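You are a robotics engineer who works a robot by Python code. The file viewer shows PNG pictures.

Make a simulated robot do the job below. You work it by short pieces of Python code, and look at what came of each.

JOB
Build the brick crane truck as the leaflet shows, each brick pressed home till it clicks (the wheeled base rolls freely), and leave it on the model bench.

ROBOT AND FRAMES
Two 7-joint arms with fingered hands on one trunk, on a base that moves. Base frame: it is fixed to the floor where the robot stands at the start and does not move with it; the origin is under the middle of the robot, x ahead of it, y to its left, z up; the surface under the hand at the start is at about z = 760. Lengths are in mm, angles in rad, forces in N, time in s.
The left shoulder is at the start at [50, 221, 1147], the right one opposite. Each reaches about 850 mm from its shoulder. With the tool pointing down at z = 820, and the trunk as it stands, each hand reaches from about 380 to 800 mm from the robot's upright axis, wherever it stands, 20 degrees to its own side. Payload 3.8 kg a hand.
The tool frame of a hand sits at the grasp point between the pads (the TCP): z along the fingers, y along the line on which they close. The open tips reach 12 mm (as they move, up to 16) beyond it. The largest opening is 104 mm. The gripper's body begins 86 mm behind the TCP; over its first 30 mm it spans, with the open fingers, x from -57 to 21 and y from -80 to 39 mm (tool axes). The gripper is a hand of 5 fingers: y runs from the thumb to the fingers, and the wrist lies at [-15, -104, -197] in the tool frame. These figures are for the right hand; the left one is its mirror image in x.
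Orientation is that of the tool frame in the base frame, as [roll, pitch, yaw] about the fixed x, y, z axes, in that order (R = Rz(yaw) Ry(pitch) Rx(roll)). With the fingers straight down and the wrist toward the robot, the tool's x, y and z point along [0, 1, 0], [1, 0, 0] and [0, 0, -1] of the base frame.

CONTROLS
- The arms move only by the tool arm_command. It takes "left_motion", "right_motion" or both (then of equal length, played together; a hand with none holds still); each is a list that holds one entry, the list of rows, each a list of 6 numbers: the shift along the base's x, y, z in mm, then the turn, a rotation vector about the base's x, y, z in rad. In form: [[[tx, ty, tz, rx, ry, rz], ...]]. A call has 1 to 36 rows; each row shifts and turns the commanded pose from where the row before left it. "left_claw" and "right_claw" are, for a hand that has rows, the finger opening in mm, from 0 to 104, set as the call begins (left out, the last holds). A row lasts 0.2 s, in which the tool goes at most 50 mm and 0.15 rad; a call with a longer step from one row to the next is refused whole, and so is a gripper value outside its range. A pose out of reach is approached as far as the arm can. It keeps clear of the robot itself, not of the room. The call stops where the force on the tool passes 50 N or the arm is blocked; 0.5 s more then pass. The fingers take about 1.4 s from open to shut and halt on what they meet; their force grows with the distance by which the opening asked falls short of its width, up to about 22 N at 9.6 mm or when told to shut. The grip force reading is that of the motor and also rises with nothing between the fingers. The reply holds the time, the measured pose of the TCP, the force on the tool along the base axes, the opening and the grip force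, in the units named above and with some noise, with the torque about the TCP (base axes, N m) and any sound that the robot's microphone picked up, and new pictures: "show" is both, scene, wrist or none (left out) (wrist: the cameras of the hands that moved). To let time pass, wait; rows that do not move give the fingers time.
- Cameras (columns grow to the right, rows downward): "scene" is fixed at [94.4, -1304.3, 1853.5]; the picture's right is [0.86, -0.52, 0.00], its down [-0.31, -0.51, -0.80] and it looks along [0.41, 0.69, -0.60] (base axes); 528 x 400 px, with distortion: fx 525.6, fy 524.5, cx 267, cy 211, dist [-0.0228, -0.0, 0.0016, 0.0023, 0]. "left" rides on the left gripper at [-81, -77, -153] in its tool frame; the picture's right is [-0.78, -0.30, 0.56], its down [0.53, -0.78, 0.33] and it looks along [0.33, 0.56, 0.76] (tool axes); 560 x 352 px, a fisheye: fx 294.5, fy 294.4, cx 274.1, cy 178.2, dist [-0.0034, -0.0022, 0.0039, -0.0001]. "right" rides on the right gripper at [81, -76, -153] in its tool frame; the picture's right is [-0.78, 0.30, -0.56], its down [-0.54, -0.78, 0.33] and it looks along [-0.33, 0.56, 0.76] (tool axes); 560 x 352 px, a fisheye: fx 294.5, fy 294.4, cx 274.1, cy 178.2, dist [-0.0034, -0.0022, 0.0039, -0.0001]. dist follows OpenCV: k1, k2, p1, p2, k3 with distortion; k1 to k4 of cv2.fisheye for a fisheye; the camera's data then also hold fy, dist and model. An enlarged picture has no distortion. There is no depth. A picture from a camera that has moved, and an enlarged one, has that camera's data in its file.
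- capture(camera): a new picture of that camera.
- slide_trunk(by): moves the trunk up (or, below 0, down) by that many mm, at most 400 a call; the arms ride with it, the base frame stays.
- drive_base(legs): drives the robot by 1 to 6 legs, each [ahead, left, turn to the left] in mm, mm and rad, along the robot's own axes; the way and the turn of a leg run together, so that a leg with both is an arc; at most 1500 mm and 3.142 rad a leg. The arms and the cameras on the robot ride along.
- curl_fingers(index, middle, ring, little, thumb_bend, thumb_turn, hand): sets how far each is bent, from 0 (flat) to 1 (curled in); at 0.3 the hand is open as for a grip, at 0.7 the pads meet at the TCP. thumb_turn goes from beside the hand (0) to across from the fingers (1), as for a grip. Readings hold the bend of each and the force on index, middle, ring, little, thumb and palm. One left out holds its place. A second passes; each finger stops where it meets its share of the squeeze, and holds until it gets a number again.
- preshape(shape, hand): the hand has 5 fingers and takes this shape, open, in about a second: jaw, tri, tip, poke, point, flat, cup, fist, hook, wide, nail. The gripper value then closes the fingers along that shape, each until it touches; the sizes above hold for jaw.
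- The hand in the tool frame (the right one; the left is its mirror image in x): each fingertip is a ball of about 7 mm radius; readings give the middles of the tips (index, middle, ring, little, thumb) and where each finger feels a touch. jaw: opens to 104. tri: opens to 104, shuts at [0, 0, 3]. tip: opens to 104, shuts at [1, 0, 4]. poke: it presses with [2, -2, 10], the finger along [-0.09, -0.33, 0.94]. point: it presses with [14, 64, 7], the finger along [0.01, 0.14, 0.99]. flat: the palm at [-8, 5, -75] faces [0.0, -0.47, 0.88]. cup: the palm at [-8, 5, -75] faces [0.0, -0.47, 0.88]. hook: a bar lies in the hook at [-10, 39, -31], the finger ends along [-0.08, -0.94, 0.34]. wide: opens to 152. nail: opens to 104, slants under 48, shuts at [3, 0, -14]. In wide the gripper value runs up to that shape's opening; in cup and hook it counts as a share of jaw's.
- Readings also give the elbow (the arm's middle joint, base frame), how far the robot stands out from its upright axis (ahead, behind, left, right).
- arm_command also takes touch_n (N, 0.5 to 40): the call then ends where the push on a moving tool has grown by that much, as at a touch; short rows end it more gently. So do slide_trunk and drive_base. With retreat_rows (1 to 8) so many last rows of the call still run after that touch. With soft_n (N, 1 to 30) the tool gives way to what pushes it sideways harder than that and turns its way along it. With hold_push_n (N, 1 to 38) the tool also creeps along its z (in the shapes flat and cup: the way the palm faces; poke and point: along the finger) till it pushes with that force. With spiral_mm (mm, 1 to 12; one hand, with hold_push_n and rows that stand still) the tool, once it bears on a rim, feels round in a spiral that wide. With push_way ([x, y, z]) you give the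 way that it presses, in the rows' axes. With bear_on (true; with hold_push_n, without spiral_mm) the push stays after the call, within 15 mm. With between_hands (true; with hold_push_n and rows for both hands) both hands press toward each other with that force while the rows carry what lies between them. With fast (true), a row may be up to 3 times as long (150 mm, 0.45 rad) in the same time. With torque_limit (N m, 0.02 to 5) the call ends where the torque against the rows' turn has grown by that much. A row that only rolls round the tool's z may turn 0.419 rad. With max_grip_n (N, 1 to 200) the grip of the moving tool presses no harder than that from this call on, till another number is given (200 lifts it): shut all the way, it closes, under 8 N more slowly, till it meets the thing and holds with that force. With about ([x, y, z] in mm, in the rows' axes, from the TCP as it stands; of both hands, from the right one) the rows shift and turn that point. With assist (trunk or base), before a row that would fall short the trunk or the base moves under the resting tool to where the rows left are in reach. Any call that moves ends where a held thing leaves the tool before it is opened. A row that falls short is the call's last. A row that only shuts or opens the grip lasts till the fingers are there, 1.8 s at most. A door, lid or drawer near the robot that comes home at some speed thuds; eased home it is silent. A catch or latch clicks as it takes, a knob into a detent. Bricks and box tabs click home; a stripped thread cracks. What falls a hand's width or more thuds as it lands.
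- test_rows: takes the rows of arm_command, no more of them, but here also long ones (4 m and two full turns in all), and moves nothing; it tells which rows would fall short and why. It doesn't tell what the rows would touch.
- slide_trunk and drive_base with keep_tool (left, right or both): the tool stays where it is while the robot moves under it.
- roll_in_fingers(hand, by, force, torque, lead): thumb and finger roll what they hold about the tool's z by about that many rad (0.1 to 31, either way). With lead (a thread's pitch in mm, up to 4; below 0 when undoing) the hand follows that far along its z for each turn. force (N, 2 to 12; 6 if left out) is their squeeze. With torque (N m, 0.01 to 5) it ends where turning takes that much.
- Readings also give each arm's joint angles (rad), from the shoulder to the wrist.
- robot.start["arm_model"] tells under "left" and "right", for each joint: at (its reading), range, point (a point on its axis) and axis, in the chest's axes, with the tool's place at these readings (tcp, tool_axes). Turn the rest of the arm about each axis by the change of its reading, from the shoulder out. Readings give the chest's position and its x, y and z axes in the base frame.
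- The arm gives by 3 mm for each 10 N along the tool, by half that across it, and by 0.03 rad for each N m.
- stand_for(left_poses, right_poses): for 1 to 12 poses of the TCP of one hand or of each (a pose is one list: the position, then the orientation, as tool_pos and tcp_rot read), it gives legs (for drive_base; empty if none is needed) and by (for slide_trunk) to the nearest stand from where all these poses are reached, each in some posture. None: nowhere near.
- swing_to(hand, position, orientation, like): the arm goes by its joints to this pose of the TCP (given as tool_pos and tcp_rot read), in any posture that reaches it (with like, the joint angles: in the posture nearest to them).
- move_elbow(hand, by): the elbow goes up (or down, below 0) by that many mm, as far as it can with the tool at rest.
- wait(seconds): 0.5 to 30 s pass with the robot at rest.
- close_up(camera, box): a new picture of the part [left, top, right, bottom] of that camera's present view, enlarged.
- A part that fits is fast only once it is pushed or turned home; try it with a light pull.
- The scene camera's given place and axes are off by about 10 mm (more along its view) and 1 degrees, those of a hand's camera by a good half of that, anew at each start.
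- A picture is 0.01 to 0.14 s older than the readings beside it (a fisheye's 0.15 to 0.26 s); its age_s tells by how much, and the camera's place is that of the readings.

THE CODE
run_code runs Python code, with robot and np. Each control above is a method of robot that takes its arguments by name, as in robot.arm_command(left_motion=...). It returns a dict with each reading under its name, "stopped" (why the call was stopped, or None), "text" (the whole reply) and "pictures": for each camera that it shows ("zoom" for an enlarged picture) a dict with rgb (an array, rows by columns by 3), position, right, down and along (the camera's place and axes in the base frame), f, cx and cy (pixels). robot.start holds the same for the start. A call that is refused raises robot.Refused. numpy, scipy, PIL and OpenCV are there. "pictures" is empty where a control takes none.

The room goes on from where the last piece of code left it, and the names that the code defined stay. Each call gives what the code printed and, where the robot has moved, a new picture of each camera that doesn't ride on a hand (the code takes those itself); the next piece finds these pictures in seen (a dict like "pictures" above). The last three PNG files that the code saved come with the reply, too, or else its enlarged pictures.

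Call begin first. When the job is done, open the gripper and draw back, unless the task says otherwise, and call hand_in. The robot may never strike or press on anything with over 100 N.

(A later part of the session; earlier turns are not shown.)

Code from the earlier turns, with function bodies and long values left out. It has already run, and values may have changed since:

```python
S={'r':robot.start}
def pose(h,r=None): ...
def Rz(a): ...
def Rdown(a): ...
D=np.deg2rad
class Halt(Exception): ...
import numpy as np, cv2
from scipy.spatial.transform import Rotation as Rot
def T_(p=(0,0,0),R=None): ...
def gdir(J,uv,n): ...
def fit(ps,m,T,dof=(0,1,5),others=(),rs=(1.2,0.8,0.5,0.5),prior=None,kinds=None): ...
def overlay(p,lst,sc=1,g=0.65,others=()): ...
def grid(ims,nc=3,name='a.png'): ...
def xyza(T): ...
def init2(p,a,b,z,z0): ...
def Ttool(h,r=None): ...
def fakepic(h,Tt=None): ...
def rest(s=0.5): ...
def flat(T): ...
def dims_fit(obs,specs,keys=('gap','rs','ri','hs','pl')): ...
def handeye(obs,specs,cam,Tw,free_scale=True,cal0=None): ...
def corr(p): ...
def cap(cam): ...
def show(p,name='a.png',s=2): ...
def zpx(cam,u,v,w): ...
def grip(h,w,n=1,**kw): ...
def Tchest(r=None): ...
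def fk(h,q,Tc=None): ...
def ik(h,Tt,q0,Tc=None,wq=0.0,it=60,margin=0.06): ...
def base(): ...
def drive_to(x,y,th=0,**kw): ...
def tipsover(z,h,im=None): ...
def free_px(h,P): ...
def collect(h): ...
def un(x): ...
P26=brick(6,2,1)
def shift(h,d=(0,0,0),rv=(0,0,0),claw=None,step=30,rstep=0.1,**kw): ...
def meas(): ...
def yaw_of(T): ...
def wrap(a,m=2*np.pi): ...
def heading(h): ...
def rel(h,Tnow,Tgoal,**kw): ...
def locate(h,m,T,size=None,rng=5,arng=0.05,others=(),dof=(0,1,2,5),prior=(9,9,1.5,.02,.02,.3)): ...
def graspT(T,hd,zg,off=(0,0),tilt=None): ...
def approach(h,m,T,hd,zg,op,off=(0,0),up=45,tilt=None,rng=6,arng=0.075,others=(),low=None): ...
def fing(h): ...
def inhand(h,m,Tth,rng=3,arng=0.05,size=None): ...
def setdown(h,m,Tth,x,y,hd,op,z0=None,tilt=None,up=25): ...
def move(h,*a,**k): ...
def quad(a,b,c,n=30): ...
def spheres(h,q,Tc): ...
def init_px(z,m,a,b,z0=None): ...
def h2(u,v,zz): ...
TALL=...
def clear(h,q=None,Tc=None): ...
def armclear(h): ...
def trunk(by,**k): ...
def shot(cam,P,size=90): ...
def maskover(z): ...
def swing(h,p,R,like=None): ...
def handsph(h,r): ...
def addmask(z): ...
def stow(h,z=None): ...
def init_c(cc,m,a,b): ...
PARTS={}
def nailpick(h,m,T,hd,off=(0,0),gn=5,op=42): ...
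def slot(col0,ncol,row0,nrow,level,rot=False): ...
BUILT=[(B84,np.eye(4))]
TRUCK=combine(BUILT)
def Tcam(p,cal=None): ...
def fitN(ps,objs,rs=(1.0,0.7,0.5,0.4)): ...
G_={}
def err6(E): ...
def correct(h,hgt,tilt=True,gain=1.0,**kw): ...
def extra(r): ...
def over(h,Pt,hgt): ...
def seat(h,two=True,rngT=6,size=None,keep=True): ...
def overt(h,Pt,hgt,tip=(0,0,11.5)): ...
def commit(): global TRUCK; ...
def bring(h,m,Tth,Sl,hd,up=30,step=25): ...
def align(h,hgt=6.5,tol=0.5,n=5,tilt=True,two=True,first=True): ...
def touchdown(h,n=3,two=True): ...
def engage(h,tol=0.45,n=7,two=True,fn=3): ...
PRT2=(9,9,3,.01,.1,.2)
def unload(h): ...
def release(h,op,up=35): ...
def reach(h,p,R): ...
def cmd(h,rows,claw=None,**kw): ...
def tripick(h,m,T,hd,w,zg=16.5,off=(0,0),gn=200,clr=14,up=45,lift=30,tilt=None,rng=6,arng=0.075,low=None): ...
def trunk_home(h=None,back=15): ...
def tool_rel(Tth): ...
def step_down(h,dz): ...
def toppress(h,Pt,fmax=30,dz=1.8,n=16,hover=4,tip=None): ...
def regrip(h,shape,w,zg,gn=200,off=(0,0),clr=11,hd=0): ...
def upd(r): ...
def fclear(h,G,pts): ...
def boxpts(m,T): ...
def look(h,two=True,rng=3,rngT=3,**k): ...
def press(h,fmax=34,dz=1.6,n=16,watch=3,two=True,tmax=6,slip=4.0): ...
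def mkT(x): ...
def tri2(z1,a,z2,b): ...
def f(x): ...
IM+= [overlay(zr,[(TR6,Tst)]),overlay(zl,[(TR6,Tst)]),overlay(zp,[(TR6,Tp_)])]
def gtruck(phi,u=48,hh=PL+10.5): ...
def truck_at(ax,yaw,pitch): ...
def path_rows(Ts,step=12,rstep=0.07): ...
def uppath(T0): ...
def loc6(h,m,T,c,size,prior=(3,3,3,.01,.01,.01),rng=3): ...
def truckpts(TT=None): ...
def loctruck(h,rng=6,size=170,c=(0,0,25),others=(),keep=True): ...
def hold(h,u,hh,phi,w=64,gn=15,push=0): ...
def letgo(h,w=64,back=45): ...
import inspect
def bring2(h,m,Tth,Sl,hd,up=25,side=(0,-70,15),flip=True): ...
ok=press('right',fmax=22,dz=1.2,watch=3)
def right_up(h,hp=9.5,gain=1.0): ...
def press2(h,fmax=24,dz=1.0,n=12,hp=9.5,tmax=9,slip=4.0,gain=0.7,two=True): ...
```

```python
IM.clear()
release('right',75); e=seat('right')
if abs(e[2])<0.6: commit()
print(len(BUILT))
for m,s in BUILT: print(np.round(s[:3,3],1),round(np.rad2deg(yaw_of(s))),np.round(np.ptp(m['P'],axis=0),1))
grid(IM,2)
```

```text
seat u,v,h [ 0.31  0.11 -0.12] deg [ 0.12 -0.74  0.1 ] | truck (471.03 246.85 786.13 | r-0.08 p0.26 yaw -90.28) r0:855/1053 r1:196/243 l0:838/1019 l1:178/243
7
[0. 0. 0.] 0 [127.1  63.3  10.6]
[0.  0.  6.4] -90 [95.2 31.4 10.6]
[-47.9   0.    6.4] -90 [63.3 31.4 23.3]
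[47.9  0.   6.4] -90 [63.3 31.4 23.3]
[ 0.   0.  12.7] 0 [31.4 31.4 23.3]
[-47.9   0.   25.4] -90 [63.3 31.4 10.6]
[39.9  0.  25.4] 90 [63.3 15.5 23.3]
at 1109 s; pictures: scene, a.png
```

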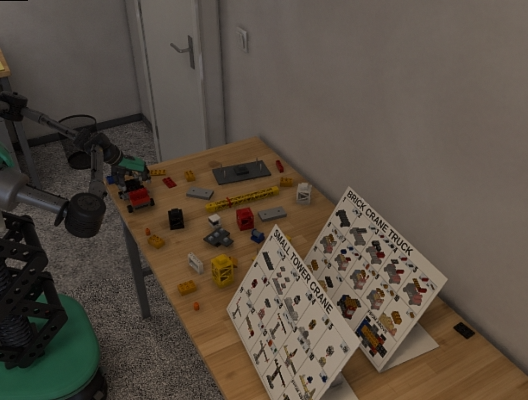

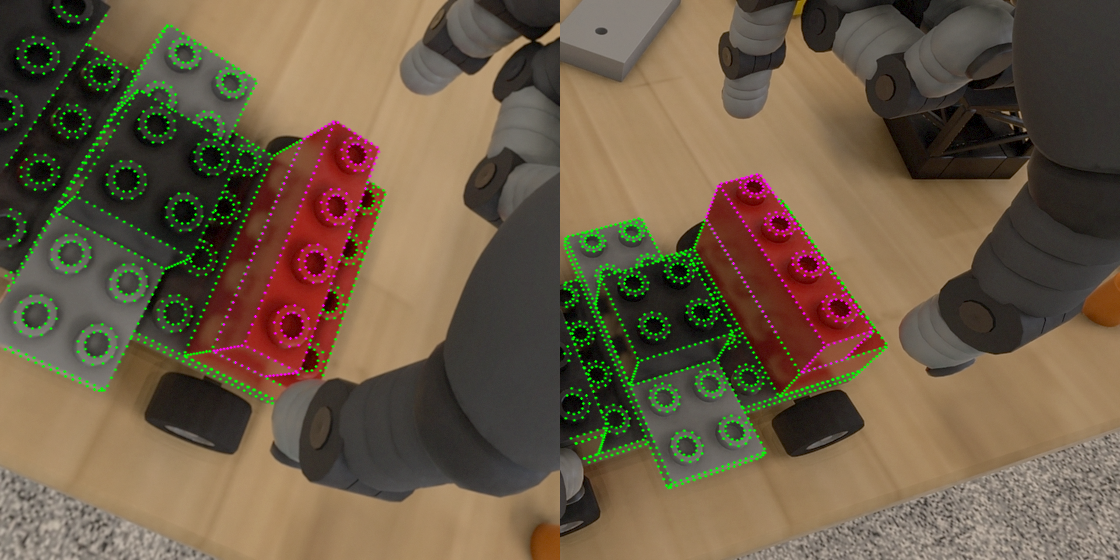

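```python
IM.clear()
shift('right',[0,-40,30]); move('right',[430,50,915],Rdown(D(35)),quiet=True)
letgo('left'); p=pose('left')[0]; print(p)
move('left',[470,370,900],Rdown(0),quiet=True)
T=PARTS['yel26']; print(xyza(T))
for hd in (64.5,-115.5):
    G=graspT(T,D(hd),-5.5)
    print(hd,reach('left',G[:3,3]+[0,0,40],G[:3,:3]),'|',reach('left',G[:3,3],G[:3,:3]))
    q,e=ik('left',G,np.array(S['r']['left_joint angles'])); print(np.round(q,2),e,clear('left',q))
print(S['r']['left_joint angles'])
```

```text
[471.1 318.3 844.1]
(591.84 388.16 759.74 | r0.00 p0.00 yaw -25.54)
64.5 every row is in reach | every row is in reach
[ 1.28  0.18 -1.43  0.95  0.58 -1.6   1.96] 0.007355399506843763 {'leaf': (651, 'hand'), 'wall': (416, 'hand'), 'tall': (178, 'wrist'), 'bench': (67, 'wrist')}
-115.5 left hand would fall short: row 17 (row 17: the arm is stretched; short by 10.0 mm and 0.105 rad; the last pose is in reach with the trunk moved by -150.0 mm; with assist the robot looks for a place from which the rows are in reach) | left hand would fall short: row 16, 17 (row 16: the arm is stretched; short by 8.0 mm and 0.105 rad; the last pose is in reach with the trunk moved by -150.0 mm; with assist the robot looks for a place from which the rows are in reach)
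[ 1.4   0.04 -1.44  0.09  2.02 -1.52 -2.06] 33.05680570679337 {'leaf': (724, 'hand'), 'wall': (406, 'wrist'), 'tall': (192, 'hand'), 'bench': (76, 'wrist')}
[1.435, 0.862, -1.429, 2.094, 0.771, -1.381, 1.265]
at 1119 s; pictures: scene
```

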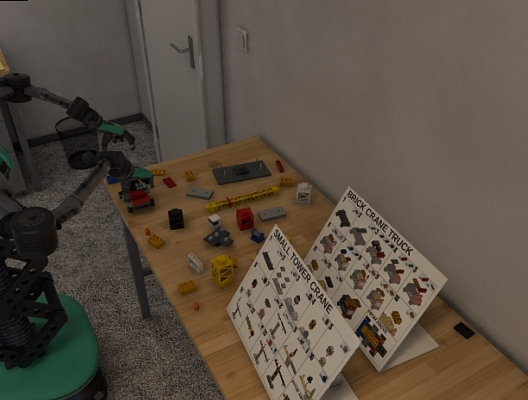

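```python
IM.clear()
upd(robot.preshape(shape='nail',hand='left'))
Tth=nailpick('left',P26,PARTS['yel26'],D(64.5))
print(np.rad2deg(Rot.from_matrix(Tth[:3,:3]).as_euler('xyz')))
grid(IM,3)
```

```text
seen (592.53 388.76 759.68 | r0.00 p0.00 yaw -25.64) 314 364
seen (592.92 388.96 758.83 | r0.00 p0.00 yaw -25.53) 267 332
to go [ -0.72  -0.49 -13.79]
off by [ 1.85 -0.27 -4.62]
off by [ 0.3   0.25 -2.99]
open 27.5 grip 5.3 ff [6.3, 0.0, 0.0, 0.0, 6.2, 0.1] tips [[-2.2, 19.7, -14.3], [8.1, -2.7, -56.8], [-1.6, -22.7, -14.7]] F [0.2, -1.0, 3.9] [[-1.6, 15.6, -10.6], None, None, None, [0.3, -16.1, -10.2]]
open 27.4 grip 5.3 ff [4.2, 0.0, 0.0, 0.1, 4.2, 0.0] tips [[-2.2, 19.7, -14.3], [8.1, -2.7, -56.8], [-1.6, -22.7, -14.7]] F [-0.4, 0.0, 0.2] [[-0.2, 15.1, -11.1], None, None, None, [-0.1, -17.5, -9.8]]
held (589.95 387.87 781.49 | r1.65 p3.99 yaw -25.62) | in tool [ 0.15 -0.55 -5.29] 240 306 [0.101, 0.123, 0.189, 0.005, 0.004, 0.002]
[-177.88   -3.9  -179.92]
at 1135 s; pictures: scene, a.png
```

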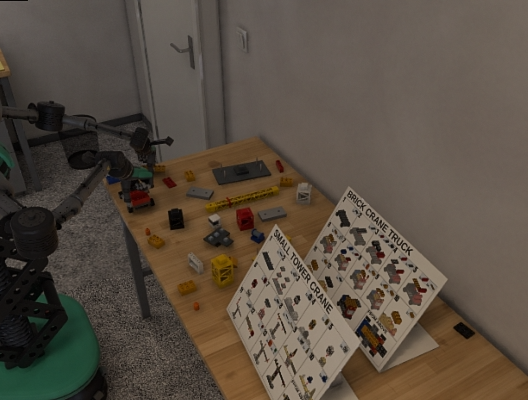

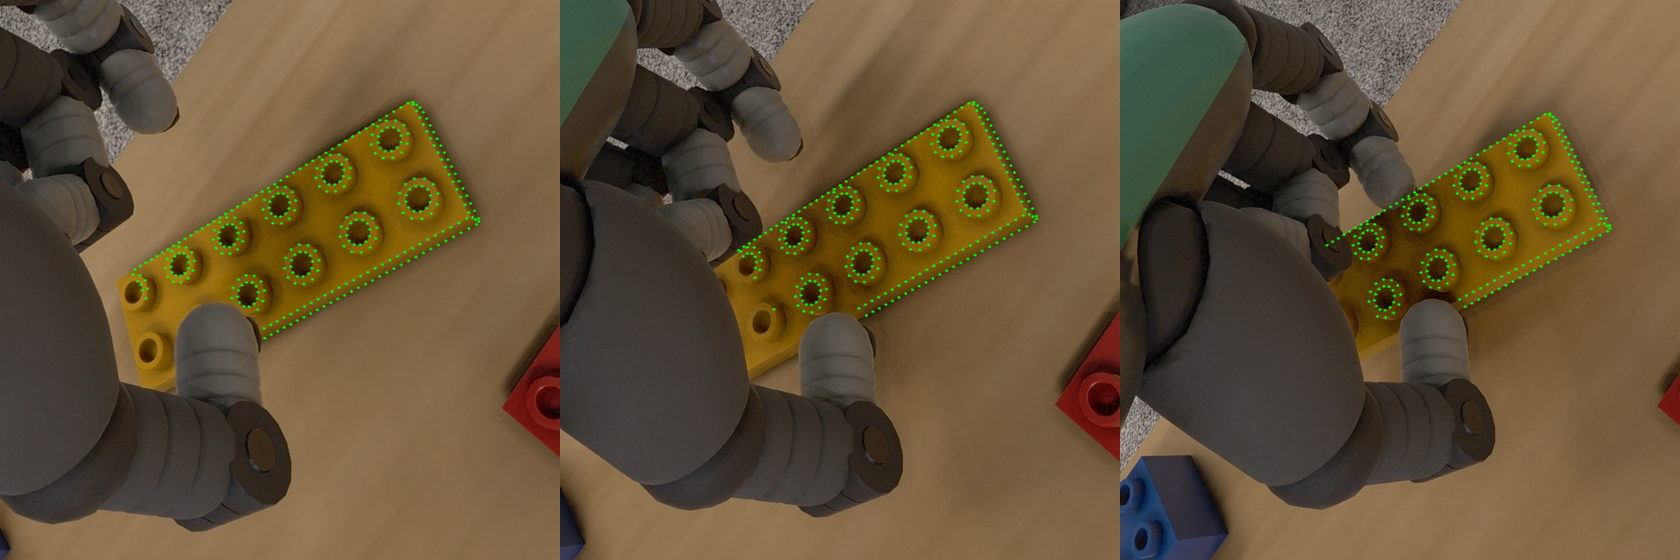

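```python
IM.clear()
shift('left',[0,0,75],step=15)
Sl=slot(0,6,1,2,4)
TT0=G_['TT'].copy()
bring('left',P26,Tth,T_([-3,0,0])@Sl,0,up=26,step=20)
e=look('left',rng=4,rngT=4)
print(G_['Tth'][:3,3])
grid(IM,2)
```

```text
{'leaf': (606, 'hand'), 'wall': (552, 'hand'), 'tall': (141, 'hand'), 'bench': (152, 'wrist')} [1.354, 0.504, -1.525, 1.885, 0.592, -1.428, 1.426]
err u,v,h [-1.28 -3.66 25.89] deg [ 2.13  7.49 -1.82] | truck (472.75 244.65 785.79 | r-0.07 p0.17 yaw -90.28) l0:748/959 l1:264/301 r0:747/1113 r1:275/348
[ 0.3  -0.82 -4.6 ]
at 1140 s; pictures: scene, a.png
```

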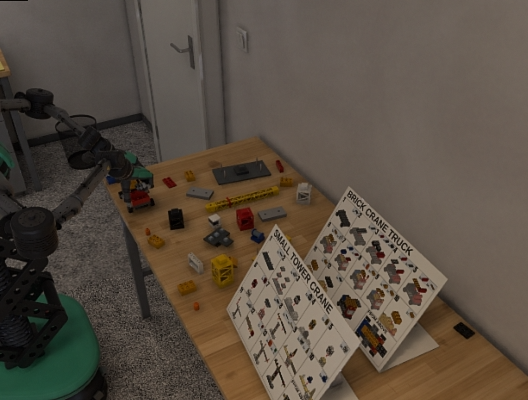

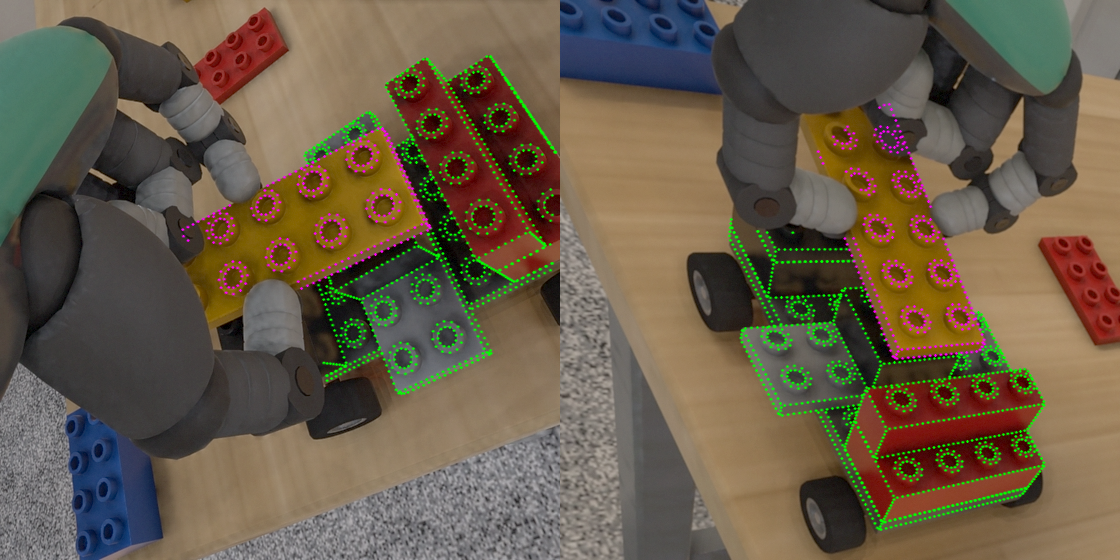

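```python
IM.clear()
correct('left',14); e=look('left',keep=False,rng=2,rngT=2)
correct('left',7.5); e=look('left',keep=False,rng=2,rngT=2)
G_['slot']=T_([2.6,0,0])@G_['slot']
e=look('left',keep=False,rng=2,rngT=2)
correct('left',6.8); e=look('left',rng=2,rngT=2); print(G_['Tth'][:3,3])
grid(IM,2)
```

```text
err u,v,h [ 0.05  0.08 14.02] deg [0.32 0.38 0.13] | truck (471.17 245.45 784.88 | r-0.05 p0.17 yaw -90.34) l0:719/893 l1:249/298 r0:724/1047 r1:294/366
err u,v,h [-0.81 -0.05  7.37] deg [0.38 0.03 0.07] | truck (472.05 244.61 785.02 | r-0.06 p0.11 yaw -90.36) l0:681/844 l1:255/299 r0:713/1035 r1:288/371
err u,v,h [-3.45  0.09  7.55] deg [ 0.33 -0.07  0.04] | truck (471.90 244.48 784.95 | r-0.06 p0.13 yaw -90.36) l0:702/853 l1:253/300 r0:719/1031 r1:274/369
err u,v,h [-0.71  0.86  7.3 ] deg [-0.03  0.35  0.09] | truck (472.00 244.81 784.51 | r-0.11 p0.13 yaw -90.36) l0:694/866 l1:256/300 r0:716/1029 r1:265/344
[ 0.31 -0.74 -4.64]
at 1144 s; pictures: scene, a.png
```

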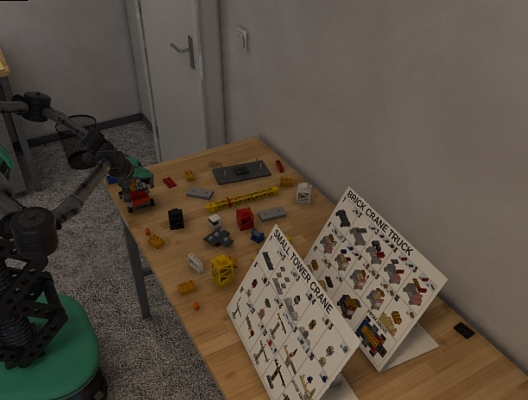

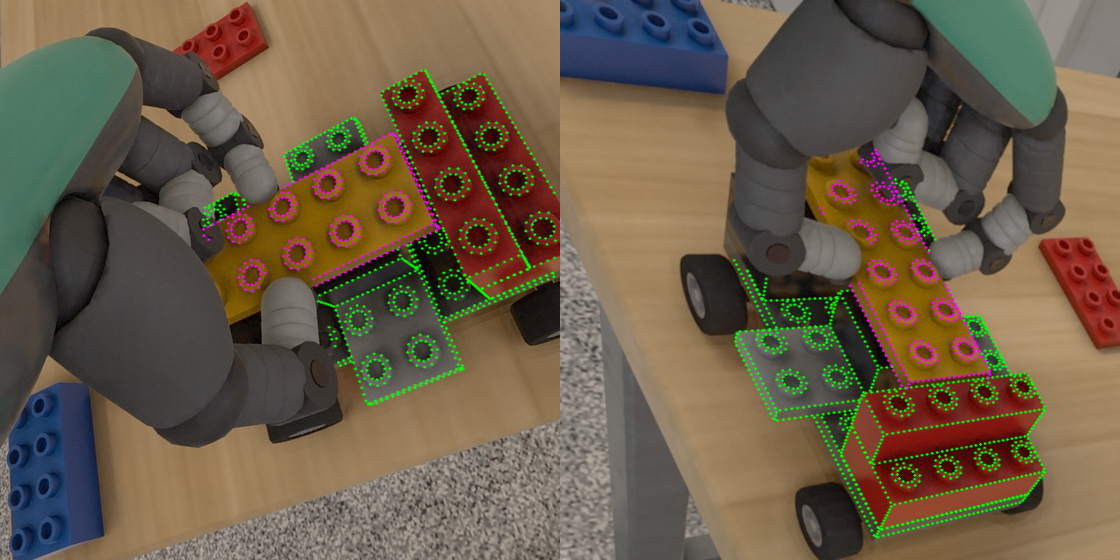

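```python
IM.clear()
G_['slot']=T_([0.4,0,0])@G_['slot']; print(G_['slot'][:3,3])
e=align('left',hgt=6,tol=0.45,first=False,n=5); IM.clear()
e=touchdown('left',n=2); print(engage('left',fn=2))
IM.clear()
for p in G_['ps']: IM.append(overlay(p,[(TRUCK,G_['TTraw']),(G_['m'],G_['TH'])]))
grid(IM,2)
```

```text
[-15.95   0.    31.75]
err u,v,h [-1.13  0.87  7.19] deg [0.03 0.4  0.09] | truck (471.95 244.80 784.55 | r-0.10 p0.12 yaw -90.35) l0:690/866 l1:253/298 r0:713/1027 r1:268/342
err u,v,h [0.31 1.4  5.15] deg [-0.24 -0.06  0.06] | truck (471.46 244.44 785.92 | r-0.08 p0.12 yaw -90.40) l0:674/857 l1:254/279 r0:715/1034 r1:247/323
err u,v,h [ 0.17 -0.64  6.9 ] deg [-0.32 -0.01  0.03] | truck (472.00 245.99 786.21 | r-0.07 p0.09 yaw -90.36) l0:659/855 l1:254/281 r0:711/1038 r1:269/353
err u,v,h [0.03 0.21 5.45] deg [0.37 0.26 0.04] | truck (470.35 244.20 784.18 | r-0.08 p0.15 yaw -90.31) l0:655/849 l1:253/281 r0:715/1035 r1:263/330
[left] t=1149.7 p=[472.1 259.3 816.6] rpy=[-3.103, 0.137, 1.598] F=[-0.9, -0.2, 0.5] open=25.8 grip=4.5 STOP:stopped in row 7 None
err u,v,h [0.1  0.15 3.81] deg [-1.14  0.21  0.08] | truck (471.51 242.54 784.84 | r-0.12 p0.10 yaw -90.28) l0:661/841 l1:252/283 r0:711/1016 r1:245/319
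[-0.55, -0.5, 1.05]
True
at 1150 s; pictures: scene, a.png
```

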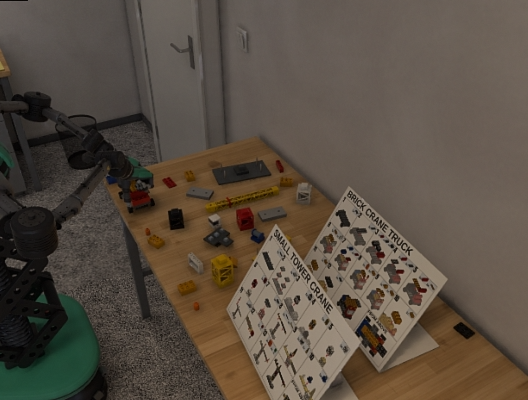

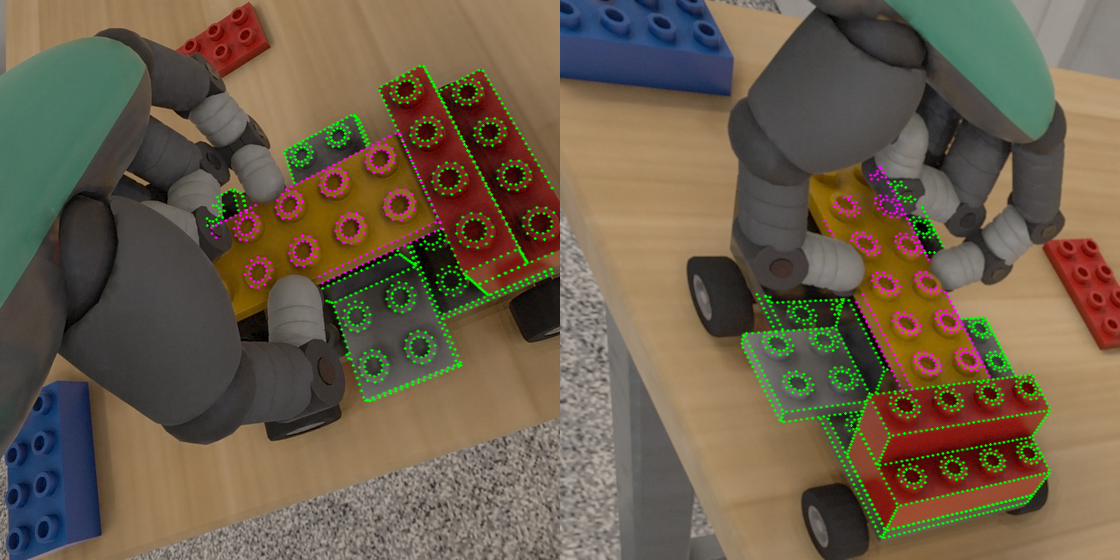

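```python
IM.clear()
for k in range(2):
    r=step_down('left',1.0)
e=look('left',rng=0,rngT=2,keep=False)
release('left',36,up=22)
e=seat('left'); grid(IM,2)
```

```text
[471.6, 259.5, 814.8] [0.34, 0.07, 1.98] [6.0, 0.0, 0.0, 0.0, 5.5, 0.0] [[-1.9, 20.2, -13.2], [-1.5, -22.1, -14.5]] None None
[471.6, 259.6, 814.4] [-0.01, 0.05, 2.96] [6.1, 0.1, 0.0, 0.0, 6.3, 0.0] [[-1.9, 20.2, -13.2], [-1.5, -22.1, -14.5]] None None
err u,v,h [0.04 0.16 3.46] deg [-0.27  0.45  0.08] | truck (472.42 245.02 785.74 | r-0.07 p0.10 yaw -90.17) l0:658/848 l1:255/281 r0:709/1005 r1:251/326
seat u,v,h [0.01 0.16 3.36] deg [ 1.05  0.37 -0.02] | truck (471.64 246.34 785.55 | r-0.06 p0.10 yaw -90.21) l0:717/902 l1:279/302 r0:764/1135 r1:299/347
at 1157 s; pictures: scene, a.png
```

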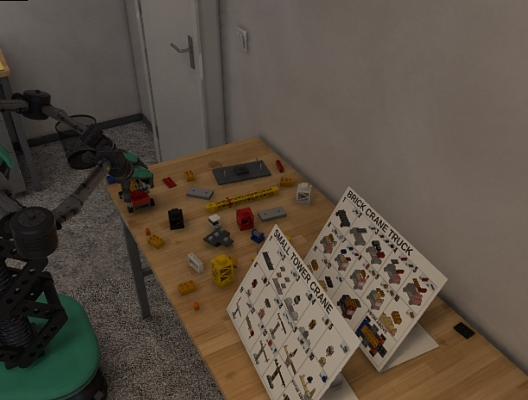

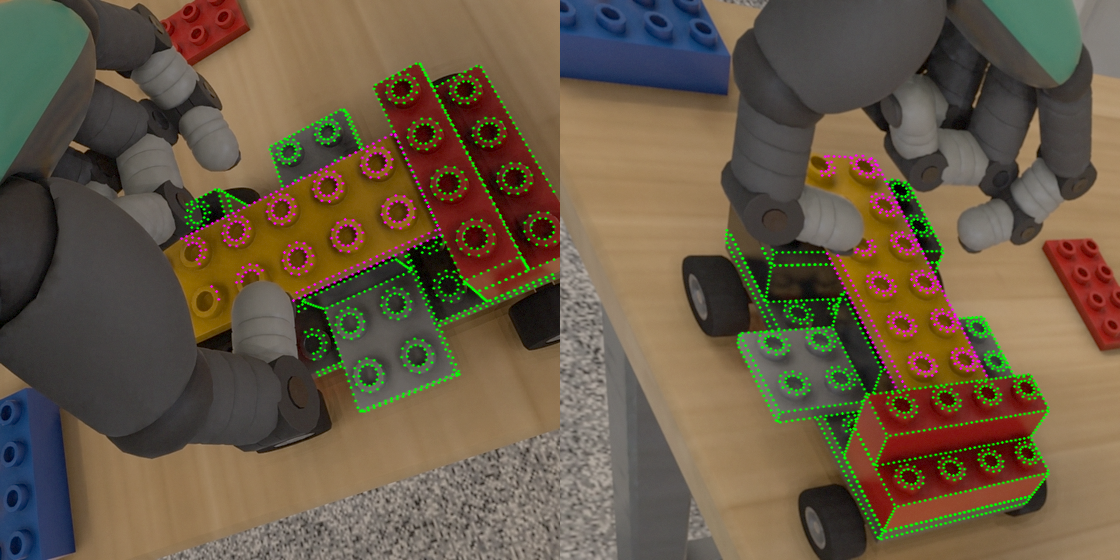

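```python
IM.clear()
shift('left',[0,0,25])
e=regrip('left','tri',32,15,gn=12,off=(8,0))
IM.clear()
for p in G_['ps']: IM.append(overlay(p,[(TRUCK,G_['TTraw']),(G_['m'],G_['TH'])]))
grid(IM,2); print(S['r']['left_touch'])
```

```text
seat u,v,h [0.03 0.09 3.45] deg [0.98 0.35 0.  ] | truck (470.25 243.85 784.69 | r-0.09 p0.12 yaw -90.19) l0:832/997 l1:329/345 r0:863/1234 r1:316/358
  off by [ -0.41   8.88 -26.56]
seat u,v,h [0.1  0.07 3.53] deg [0.93 0.37 0.  ] | truck (472.05 244.82 784.87 | r-0.06 p0.08 yaw -90.31) l0:835/1029 l1:348/379 r0:801/1179 r1:343/394
  off by [  0.98   0.01 -11.58]
seat u,v,h [0.1  0.08 3.56] deg [0.91 0.42 0.  ] | truck (471.69 244.43 785.16 | r-0.06 p0.08 yaw -90.22) l0:785/990 l1:320/358 r0:779/1135 r1:341/393
  off by [-0.34 -0.48 -0.58]
open 19.7 grip 5.5 ff [1.6, 2.4, 0.0, 0.0, 4.1, 0.0] tips [[-8.7, 16.0, 3.2], [8.2, 18.0, 4.5], [-0.7, -18.4, 2.8]] F [-1.4, -0.7, 2.0]
err u,v,h [0.08 0.05 3.5 ] deg [-0.14  0.27  0.1 ] | truck (471.67 244.55 785.42 | r-0.06 p0.08 yaw -90.37) l0:757/995 l1:266/319 r0:780/1134 r1:278/325
[[-10.7, 15.1, 11.3], [4.9, 15.7, 11.8], None, None, [-0.3, -13.5, 5.9]]
at 1166 s; pictures: scene, a.png
```

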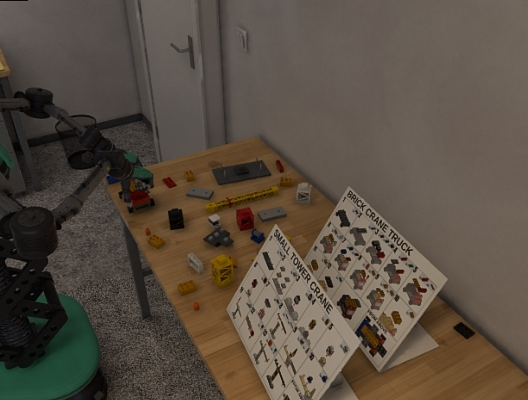

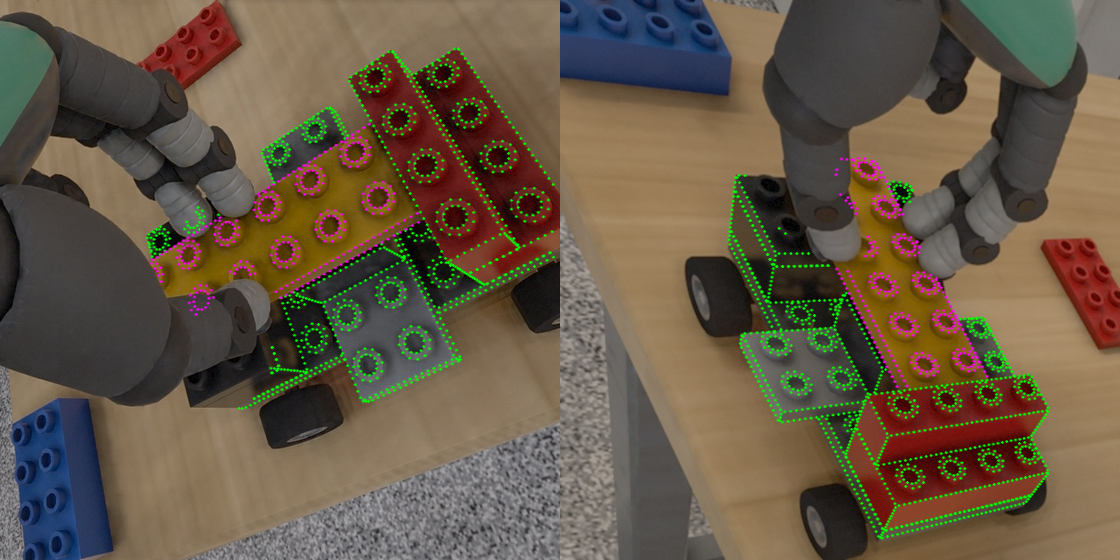

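```python
IM.clear()
rest(0.8); print(fing('left'))
ok=press('left',fmax=32,dz=1.6,watch=3); print(ok)
e=look('left',rng=0,rngT=2); grid(IM,2)
```

```text
open 19.7 grip 4.8 ff [1.6, 2.3, 0.0, 0.1, 4.2, 0.1] tips [[-8.7, 16.0, 3.2], [8.2, 18.0, 4.5], [-0.7, -18.4, 2.8]] F [-1.9, 0.3, 2.2]
[471.7, 268.3, 836.2] [-2.04, -0.06, 6.11] [5.0, 3.6, 0.0, 0.0, 7.4, 0.0] [[-8.4, 15.6, 3.4], [-0.7, -18.4, 2.8]] None None
[471.7, 268.2, 836.0] [-2.26, 0.24, 8.46] [5.3, 5.4, 0.1, 0.1, 10.7, 0.0] [[-8.5, 15.1, 3.5], [-0.7, -18.4, 2.8]] None None
[471.8, 268.2, 835.9] [-2.58, -0.25, 10.34] [6.2, 5.4, 0.0, 0.0, 11.6, 0.0] [[-8.5, 15.1, 3.5], [-0.7, -18.4, 2.8]] None None
err u,v,h [0.09 0.07 3.3 ] deg [-1.74  0.24  0.12] | truck (471.67 242.84 785.95 | r-0.05 p-0.03 yaw -90.39) l0:767/985 l1:251/315 r0:770/1120 r1:249/320
   in tool [-8.81 -0.87 16.27]
[471.9, 267.3, 834.3] [-1.59, 0.13, 12.75] [6.2, 7.8, 0.0, 0.0, 14.7, 0.0] [[-7.5, 15.3, 2.8], [-0.1, -16.8, 1.7]] None None
[473.3, 266.1, 834.8] [-1.63, 0.09, 14.02] [6.3, 7.4, 0.0, 0.0, 17.3, 0.0] [[-8.6, 16.0, 2.8], [-0.1, -16.8, 1.7]] None None
[473.3, 266.6, 834.7] [-1.82, 0.13, 15.78] [6.7, 7.9, 0.0, 0.0, 17.3, 0.1] [[-8.6, 16.0, 2.8], [-0.1, -16.8, 1.7]] None None
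err u,v,h [0.07 0.03 2.67] deg [-3.56  0.1   0.16] | truck (472.81 242.64 785.84 | r-0.02 p-0.02 yaw -90.39) l0:775/995 l1:261/310 r0:775/1132 r1:258/317
   in tool [-8.14 -0.6  15.33]
[472.4, 266.4, 835.1] [-2.25, -0.1, 17.19] [6.6, 7.9, 0.0, 0.1, 19.1, 0.0] [[-8.6, 16.0, 2.8], [-0.1, -16.8, 1.7]] None None
[472.3, 266.4, 834.6] [-1.59, -0.26, 17.53] [7.8, 8.8, 0.0, 0.0, 19.7, 0.0] [[-9.6, 16.6, 2.9], [-0.1, -16.8, 1.7]] None None
[472.3, 266.2, 833.6] [-3.15, -0.01, 21.46] [9.0, 9.0, 0.0, 0.1, 21.9, 0.0] [[-9.6, 16.6, 2.9], [-0.1, -16.8, 1.7]] None None
err u,v,h [ 0.09 -0.14  1.51] deg [-4.39  0.24 -0.  ] | truck (470.88 242.11 785.15 | r-0.11 p0.03 yaw -90.42) l0:784/1004 l1:265/313 r0:791/1126 r1:264/327
   in tool [-8.72 -1.01 14.64]
[472.3, 266.1, 833.5] [-2.58, 0.2, 23.91] [10.3, 9.7, 0.0, 0.0, 22.3, 0.0] [[-9.6, 16.6, 2.9], [-0.1, -16.8, 1.7]] None None
[473.7, 265.3, 834.0] [-3.14, 0.18, 27.14] [12.3, 9.7, 0.0, 0.0, 23.4, 0.1] [[-9.4, 14.9, 2.5], [-0.1, -17.9, 2.3]] None None
[473.6, 265.0, 833.9] [-2.01, -0.4, 28.61] [13.2, 10.9, 0.0, 0.0, 22.8, 0.1] [[-9.4, 14.9, 2.5], [-0.1, -17.9, 2.3]] None None
err u,v,h [ 0.07 -0.08  1.16] deg [-3.56  0.21 -0.02] | truck (472.16 239.61 784.64 | r-0.03 p0.05 yaw -90.53) l0:777/1010 l1:274/314 r0:789/1129 r1:267/338
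   in tool [-8.62 -1.26 14.53]
[473.8, 265.5, 833.7] [-2.53, 0.1, 30.34] [14.8, 10.3, 0.0, 0.1, 23.4, 0.0] [[-9.4, 14.9, 2.5], [-0.1, -17.9, 2.3]] None None
[474.0, 265.5, 833.6] [-3.16, 0.39, 31.8] [16.3, 10.3, 0.1, 0.1, 23.7, 0.0] [[-9.4, 14.9, 2.5], [-0.1, -17.9, 2.3]] None None
[474.0, 264.8, 832.4] [-3.18, 0.02, 34.51] [19.2, 10.1, 0.1, 0.0, 24.4, 0.1] [[-8.0, 15.3, 2.4], [-0.6, -19.4, 1.5]] None None
False
err u,v,h [0.   0.04 0.68] deg [-2.08  0.15 -0.04] | truck (470.91 238.80 786.32 | r-0.03 p-0.06 yaw -90.45) l0:748/967 l1:263/317 r0:755/1114 r1:281/332
at 1184 s; pictures: scene, a.png
```

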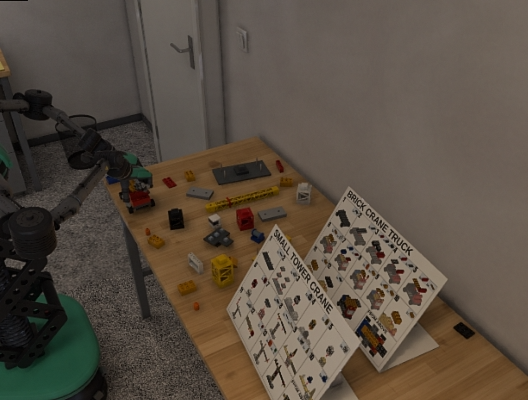

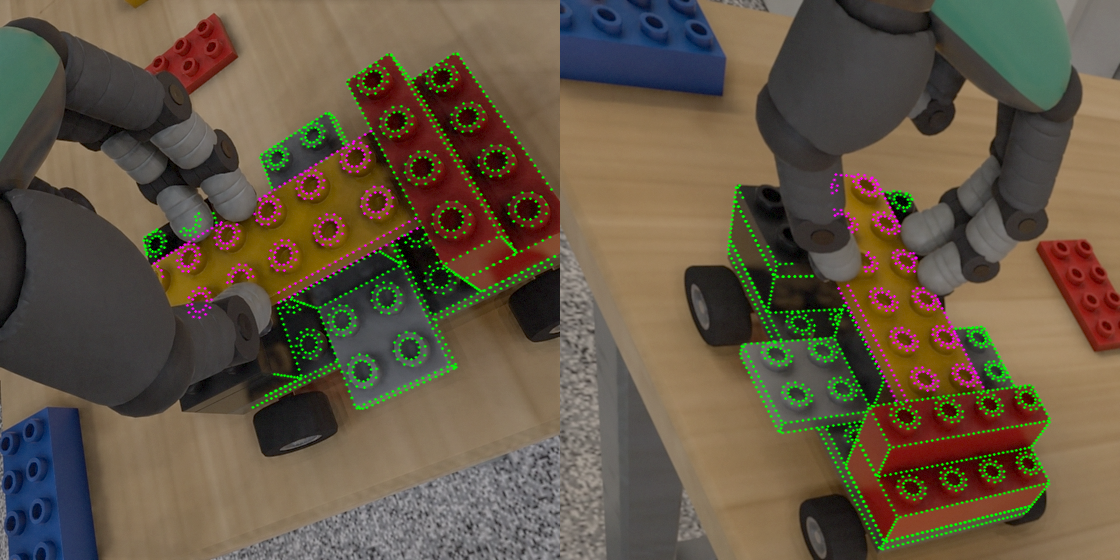

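```python
IM.clear()
for k in range(3):
    r=cmd('left',[[0,0,0.2,0,-0.015,0]]*2+[[0]*6]*2)
    print(r['left_tool_pos'],r['left_mean force'],r['left_finger forces'],r.get('heard'))
    if 'click' in str(r.get('heard')): break
e=look('left',rng=0,rngT=2); grid(IM,2)
```

```text
[473.8, 264.8, 832.0] [-3.09, -0.1, 33.92] [19.1, 10.8, 0.0, 0.0, 23.0, 0.0] None
  NOTE ['heard: click']
[473.4, 265.0, 831.2] [-4.32, -0.7, 31.33] [15.7, 10.3, 0.1, 0.1, 23.8, 0.0] click
err u,v,h [-0.01  0.08 -0.05] deg [ 0.32  0.1  -0.  ] | truck (471.77 239.90 785.36 | r-0.06 p-0.02 yaw -90.47) l0:757/995 l1:262/315 r0:755/1079 r1:281/338
at 1186 s; pictures: scene, a.png
```

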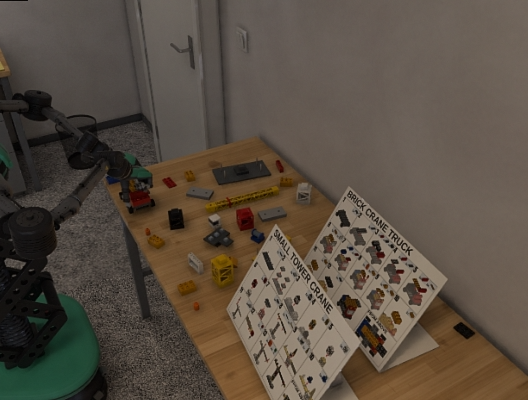

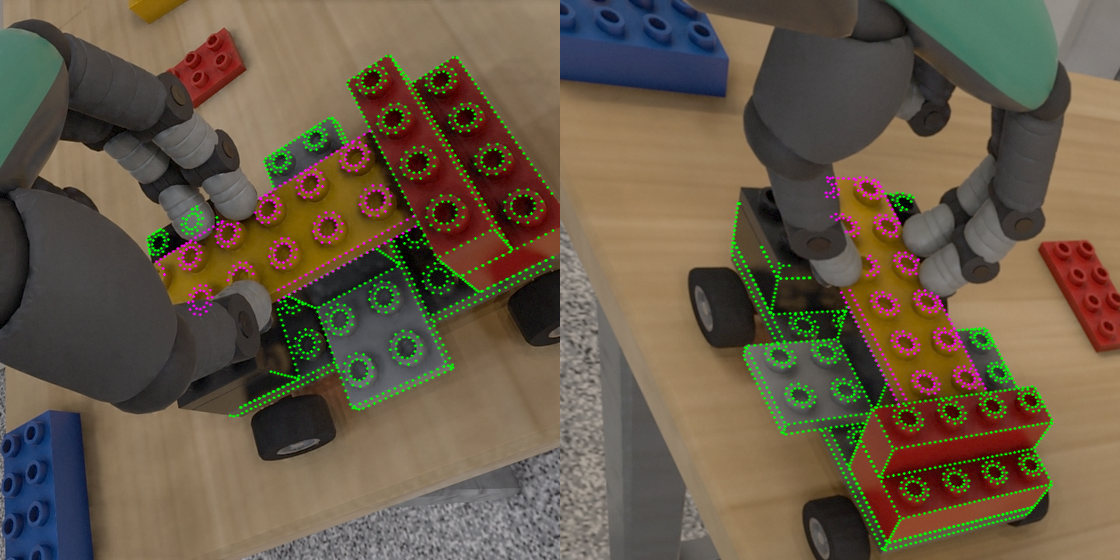

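```python
IM.clear()
release('left',44,up=40); e=seat('left')
if abs(e[2])<0.6: commit()
print(len(BUILT)); grid(IM,2)
print(TALL)
for k,v in PARTS.items(): print(k,xyza(v))
```

```text
seat u,v,h [0.07 0.05 0.13] deg [ 0.43  0.02 -0.1 ] | truck (470.99 243.86 785.66 | r-0.02 p0.01 yaw -90.57) l0:879/1137 l1:354/375 r0:872/1249 r1:373/404
8
[(558, -280, 35, 852), (548, 55, 35, 852), (775, -75, 35, 852), (995, -52, 35, 852), (698, -400, 25, 860), (660, -110, 55, 815), (900, 230, 95, 812), (735, -250, 25, 815), (512, -190, 34, 803), (469, 168, 0, 760)]
grey (810.03 361.11 760.24 | r0.00 p0.00 yaw 172.01)
yelB (700.25 285.87 760.13 | r0.00 p0.00 yaw 79.82)
red24 (467.35 361.35 759.25 | r0.00 p0.00 yaw -179.14)
red14far (1032.54 166.68 759.61 | r0.00 p0.00 yaw -106.32)
yel24 (1019.19 -530.59 759.80 | r0.00 p0.00 yaw -75.93)
win (507.24 -185.84 758.69 | r0.00 p0.00 yaw 96.33)
yelC (444.95 -258.76 757.73 | r0.00 p0.00 yaw -2.46)
orA (439.06 46.23 758.67 | r0.00 p0.00 yaw 44.82)
orB (437.60 -336.51 759.60 | r0.00 p0.00 yaw 52.25)
yelA (445.58 -12.90 759.74 | r0.00 p0.00 yaw -69.99)
yel26 (591.84 388.16 759.74 | r0.00 p0.00 yaw -25.54)
blue (449.67 420.66 759.00 | r0.00 p0.00 yaw 179.73)
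redpl (618.50 294.53 758.46 | r0.00 p0.00 yaw 92.10)
red14 (550.06 219.68 758.27 | r0.00 p0.00 yaw -59.27)
at 1195 s; pictures: scene, a.png
```

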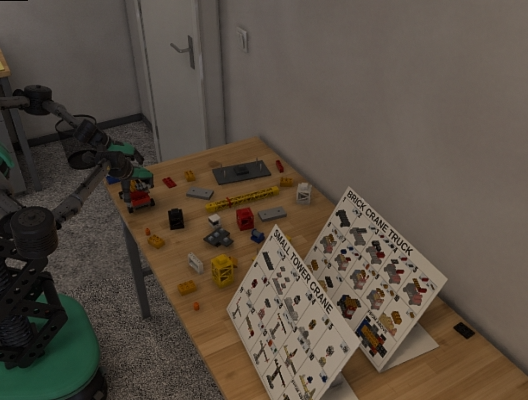

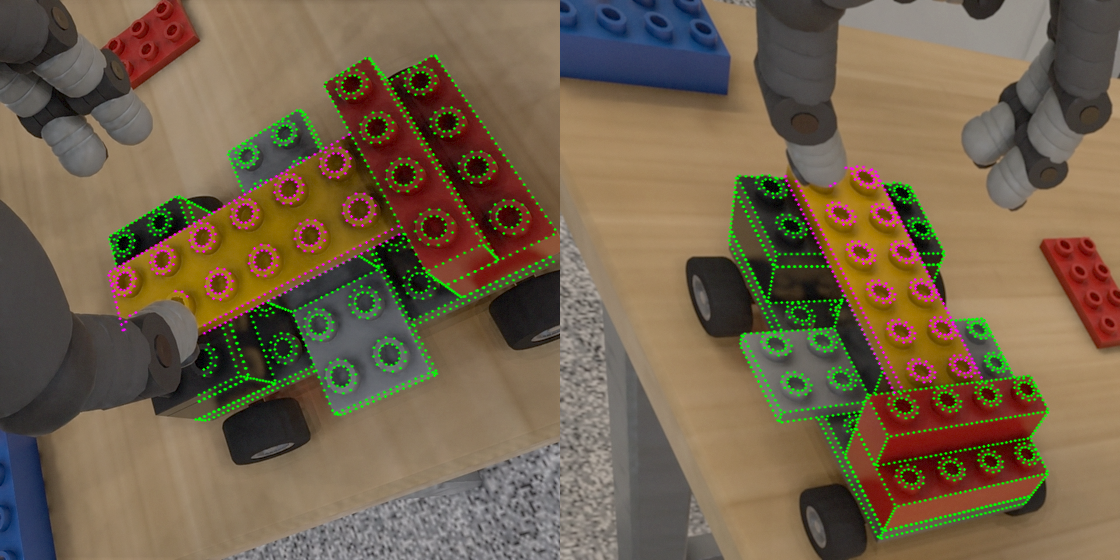

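```python
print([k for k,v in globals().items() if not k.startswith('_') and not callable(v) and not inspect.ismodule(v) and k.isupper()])
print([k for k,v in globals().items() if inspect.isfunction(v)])
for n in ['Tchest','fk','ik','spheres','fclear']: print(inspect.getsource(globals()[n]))
print({k:v for k,v in S['r'].items() if 'chest' in k or 'trunk' in k or 'stands' in k})
```

```text
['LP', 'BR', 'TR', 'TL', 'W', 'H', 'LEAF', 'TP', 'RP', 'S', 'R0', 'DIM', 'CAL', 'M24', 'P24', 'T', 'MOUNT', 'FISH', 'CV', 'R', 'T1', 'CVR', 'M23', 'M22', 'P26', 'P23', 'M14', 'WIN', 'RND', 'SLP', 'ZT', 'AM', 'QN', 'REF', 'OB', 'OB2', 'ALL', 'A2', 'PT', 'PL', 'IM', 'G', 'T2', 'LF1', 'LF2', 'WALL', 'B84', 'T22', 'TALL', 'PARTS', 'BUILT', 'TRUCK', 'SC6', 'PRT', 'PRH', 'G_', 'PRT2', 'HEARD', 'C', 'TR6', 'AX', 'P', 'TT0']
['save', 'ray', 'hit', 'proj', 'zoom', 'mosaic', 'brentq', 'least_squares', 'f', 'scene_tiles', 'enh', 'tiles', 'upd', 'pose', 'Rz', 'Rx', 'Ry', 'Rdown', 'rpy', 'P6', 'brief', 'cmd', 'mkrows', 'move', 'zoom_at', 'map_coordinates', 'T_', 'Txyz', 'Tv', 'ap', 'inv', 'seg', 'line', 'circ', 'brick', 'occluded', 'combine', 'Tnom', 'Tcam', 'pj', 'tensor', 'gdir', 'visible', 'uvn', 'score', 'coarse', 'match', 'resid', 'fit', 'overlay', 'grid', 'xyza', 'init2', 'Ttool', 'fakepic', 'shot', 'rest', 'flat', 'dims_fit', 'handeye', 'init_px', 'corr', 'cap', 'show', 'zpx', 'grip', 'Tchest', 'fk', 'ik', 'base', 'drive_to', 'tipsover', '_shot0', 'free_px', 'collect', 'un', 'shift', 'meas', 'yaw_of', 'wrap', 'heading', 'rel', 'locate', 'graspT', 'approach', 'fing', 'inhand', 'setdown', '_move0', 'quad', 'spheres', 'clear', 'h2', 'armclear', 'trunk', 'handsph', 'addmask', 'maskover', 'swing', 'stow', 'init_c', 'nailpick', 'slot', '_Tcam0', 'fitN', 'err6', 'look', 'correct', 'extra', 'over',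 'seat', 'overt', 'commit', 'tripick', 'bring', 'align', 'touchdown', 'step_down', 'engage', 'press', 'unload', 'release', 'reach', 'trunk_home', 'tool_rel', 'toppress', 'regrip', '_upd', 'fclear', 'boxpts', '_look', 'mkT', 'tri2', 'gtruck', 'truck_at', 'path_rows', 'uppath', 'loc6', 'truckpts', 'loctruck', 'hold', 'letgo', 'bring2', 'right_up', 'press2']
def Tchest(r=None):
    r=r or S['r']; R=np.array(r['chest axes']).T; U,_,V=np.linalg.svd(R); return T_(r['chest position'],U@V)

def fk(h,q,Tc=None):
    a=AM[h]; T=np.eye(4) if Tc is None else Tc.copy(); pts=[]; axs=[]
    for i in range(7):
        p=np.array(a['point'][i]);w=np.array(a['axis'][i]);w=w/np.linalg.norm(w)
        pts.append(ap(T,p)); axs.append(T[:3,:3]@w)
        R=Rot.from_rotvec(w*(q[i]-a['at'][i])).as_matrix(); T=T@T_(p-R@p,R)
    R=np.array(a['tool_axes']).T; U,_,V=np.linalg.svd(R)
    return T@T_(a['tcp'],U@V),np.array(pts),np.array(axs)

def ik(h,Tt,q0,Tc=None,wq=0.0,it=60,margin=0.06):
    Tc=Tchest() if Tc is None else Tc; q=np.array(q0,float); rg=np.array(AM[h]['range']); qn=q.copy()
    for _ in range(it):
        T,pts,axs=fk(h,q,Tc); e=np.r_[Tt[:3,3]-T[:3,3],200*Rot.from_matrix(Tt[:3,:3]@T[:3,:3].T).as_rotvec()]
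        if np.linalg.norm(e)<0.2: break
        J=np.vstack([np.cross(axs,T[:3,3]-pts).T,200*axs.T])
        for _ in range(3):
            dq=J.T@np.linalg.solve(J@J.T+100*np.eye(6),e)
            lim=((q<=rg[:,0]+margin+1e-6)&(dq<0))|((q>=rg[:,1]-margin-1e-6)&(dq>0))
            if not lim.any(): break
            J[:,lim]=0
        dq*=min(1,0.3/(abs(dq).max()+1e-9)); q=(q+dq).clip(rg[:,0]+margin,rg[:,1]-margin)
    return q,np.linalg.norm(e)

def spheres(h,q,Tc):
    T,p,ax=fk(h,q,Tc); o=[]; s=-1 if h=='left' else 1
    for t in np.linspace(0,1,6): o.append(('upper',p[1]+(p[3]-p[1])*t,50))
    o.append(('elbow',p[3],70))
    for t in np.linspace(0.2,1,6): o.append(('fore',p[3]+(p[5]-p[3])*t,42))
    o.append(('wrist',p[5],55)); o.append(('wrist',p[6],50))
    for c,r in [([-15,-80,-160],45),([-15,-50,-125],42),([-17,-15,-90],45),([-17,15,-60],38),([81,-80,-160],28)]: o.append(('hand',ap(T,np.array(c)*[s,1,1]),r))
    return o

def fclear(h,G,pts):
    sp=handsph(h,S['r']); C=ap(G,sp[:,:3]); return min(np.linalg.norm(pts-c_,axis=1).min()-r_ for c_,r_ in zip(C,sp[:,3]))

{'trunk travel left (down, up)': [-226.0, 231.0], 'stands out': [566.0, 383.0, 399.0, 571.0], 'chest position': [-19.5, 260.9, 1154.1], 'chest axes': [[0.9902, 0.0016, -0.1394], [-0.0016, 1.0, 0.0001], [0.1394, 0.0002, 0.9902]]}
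at 1195 s; pictures: none, as the robot has not moved
```

```python
IM.clear()
TALL[-1]=(471,244,72,840)
shift('left',[0,0,60]); b=base()
move('left',[b[0]+390,b[1]+330,1020],Rdown(D(20)),quiet=True)
move('right',[b[0]+390,b[1]-330,1020],Rdown(D(-20)),quiet=True)
drive_to(-30,-55)
b=base()
def parkT(h,z=None):
    b=base(); s=1 if h=='left' else -1; z=S['r']['chest position'][2]-190 if z is None else z
    return np.array([b[0],b[1],0])+Rz(b[2])@np.array([90,s*640,z]),Rdown(b[2]+s*D(75))
for h in ('left','right'):
    p,R=parkT(h); print(h,reach(h,p,R)); q,e=ik(h,T_(p,R),S['r'][h+'_joint angles']); print(np.round(q,2),e,fk(h,q,Tchest())[1][3],clear(h,q))
```

```text
drive [-27.9, -61.8, 0.008] None [454.0, 384.0, 585.0, 583.0]
left left hand would fall short: row 1, 2, 3, 4, 5, 6, 7, 8, 9 (row 1: joint 4 at its end (1 is at the shoulder); short by 8.0 mm and 0.017 rad; another posture of the arm reaches the last pose; with assist the robot looks for a place from which the rows are in reach)
[ 2.59  2.51 -1.59  2.1   0.74 -1.95  0.54] 51.50017719298083 [-123.24  356.1   978.02] {'leaf': (792, 'upper'), 'wall': (884, 'hand'), 'tall': (431, 'hand'), 'bench': (440, 'wrist')}
right right hand would fall short: row 2, 3, 4, 5, 6, 7, 8, 9, 11 (row 2: joint 4 at its end (1 is at the shoulder); short by 39.0 mm and 0.087 rad; another posture of the arm reaches the last pose; with assist the robot looks for a place from which the rows are in reach)
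[ 2.64  2.51 -1.6   2.1   0.72 -1.95  0.52] 54.03826609848595 [-107.62 -480.64  971.59] {'leaf': (422, 'hand'), 'wall': (873, 'hand'), 'tall': (527, 'upper'), 'bench': (426, 'wrist')}
at 1205 s; pictures: scene
```

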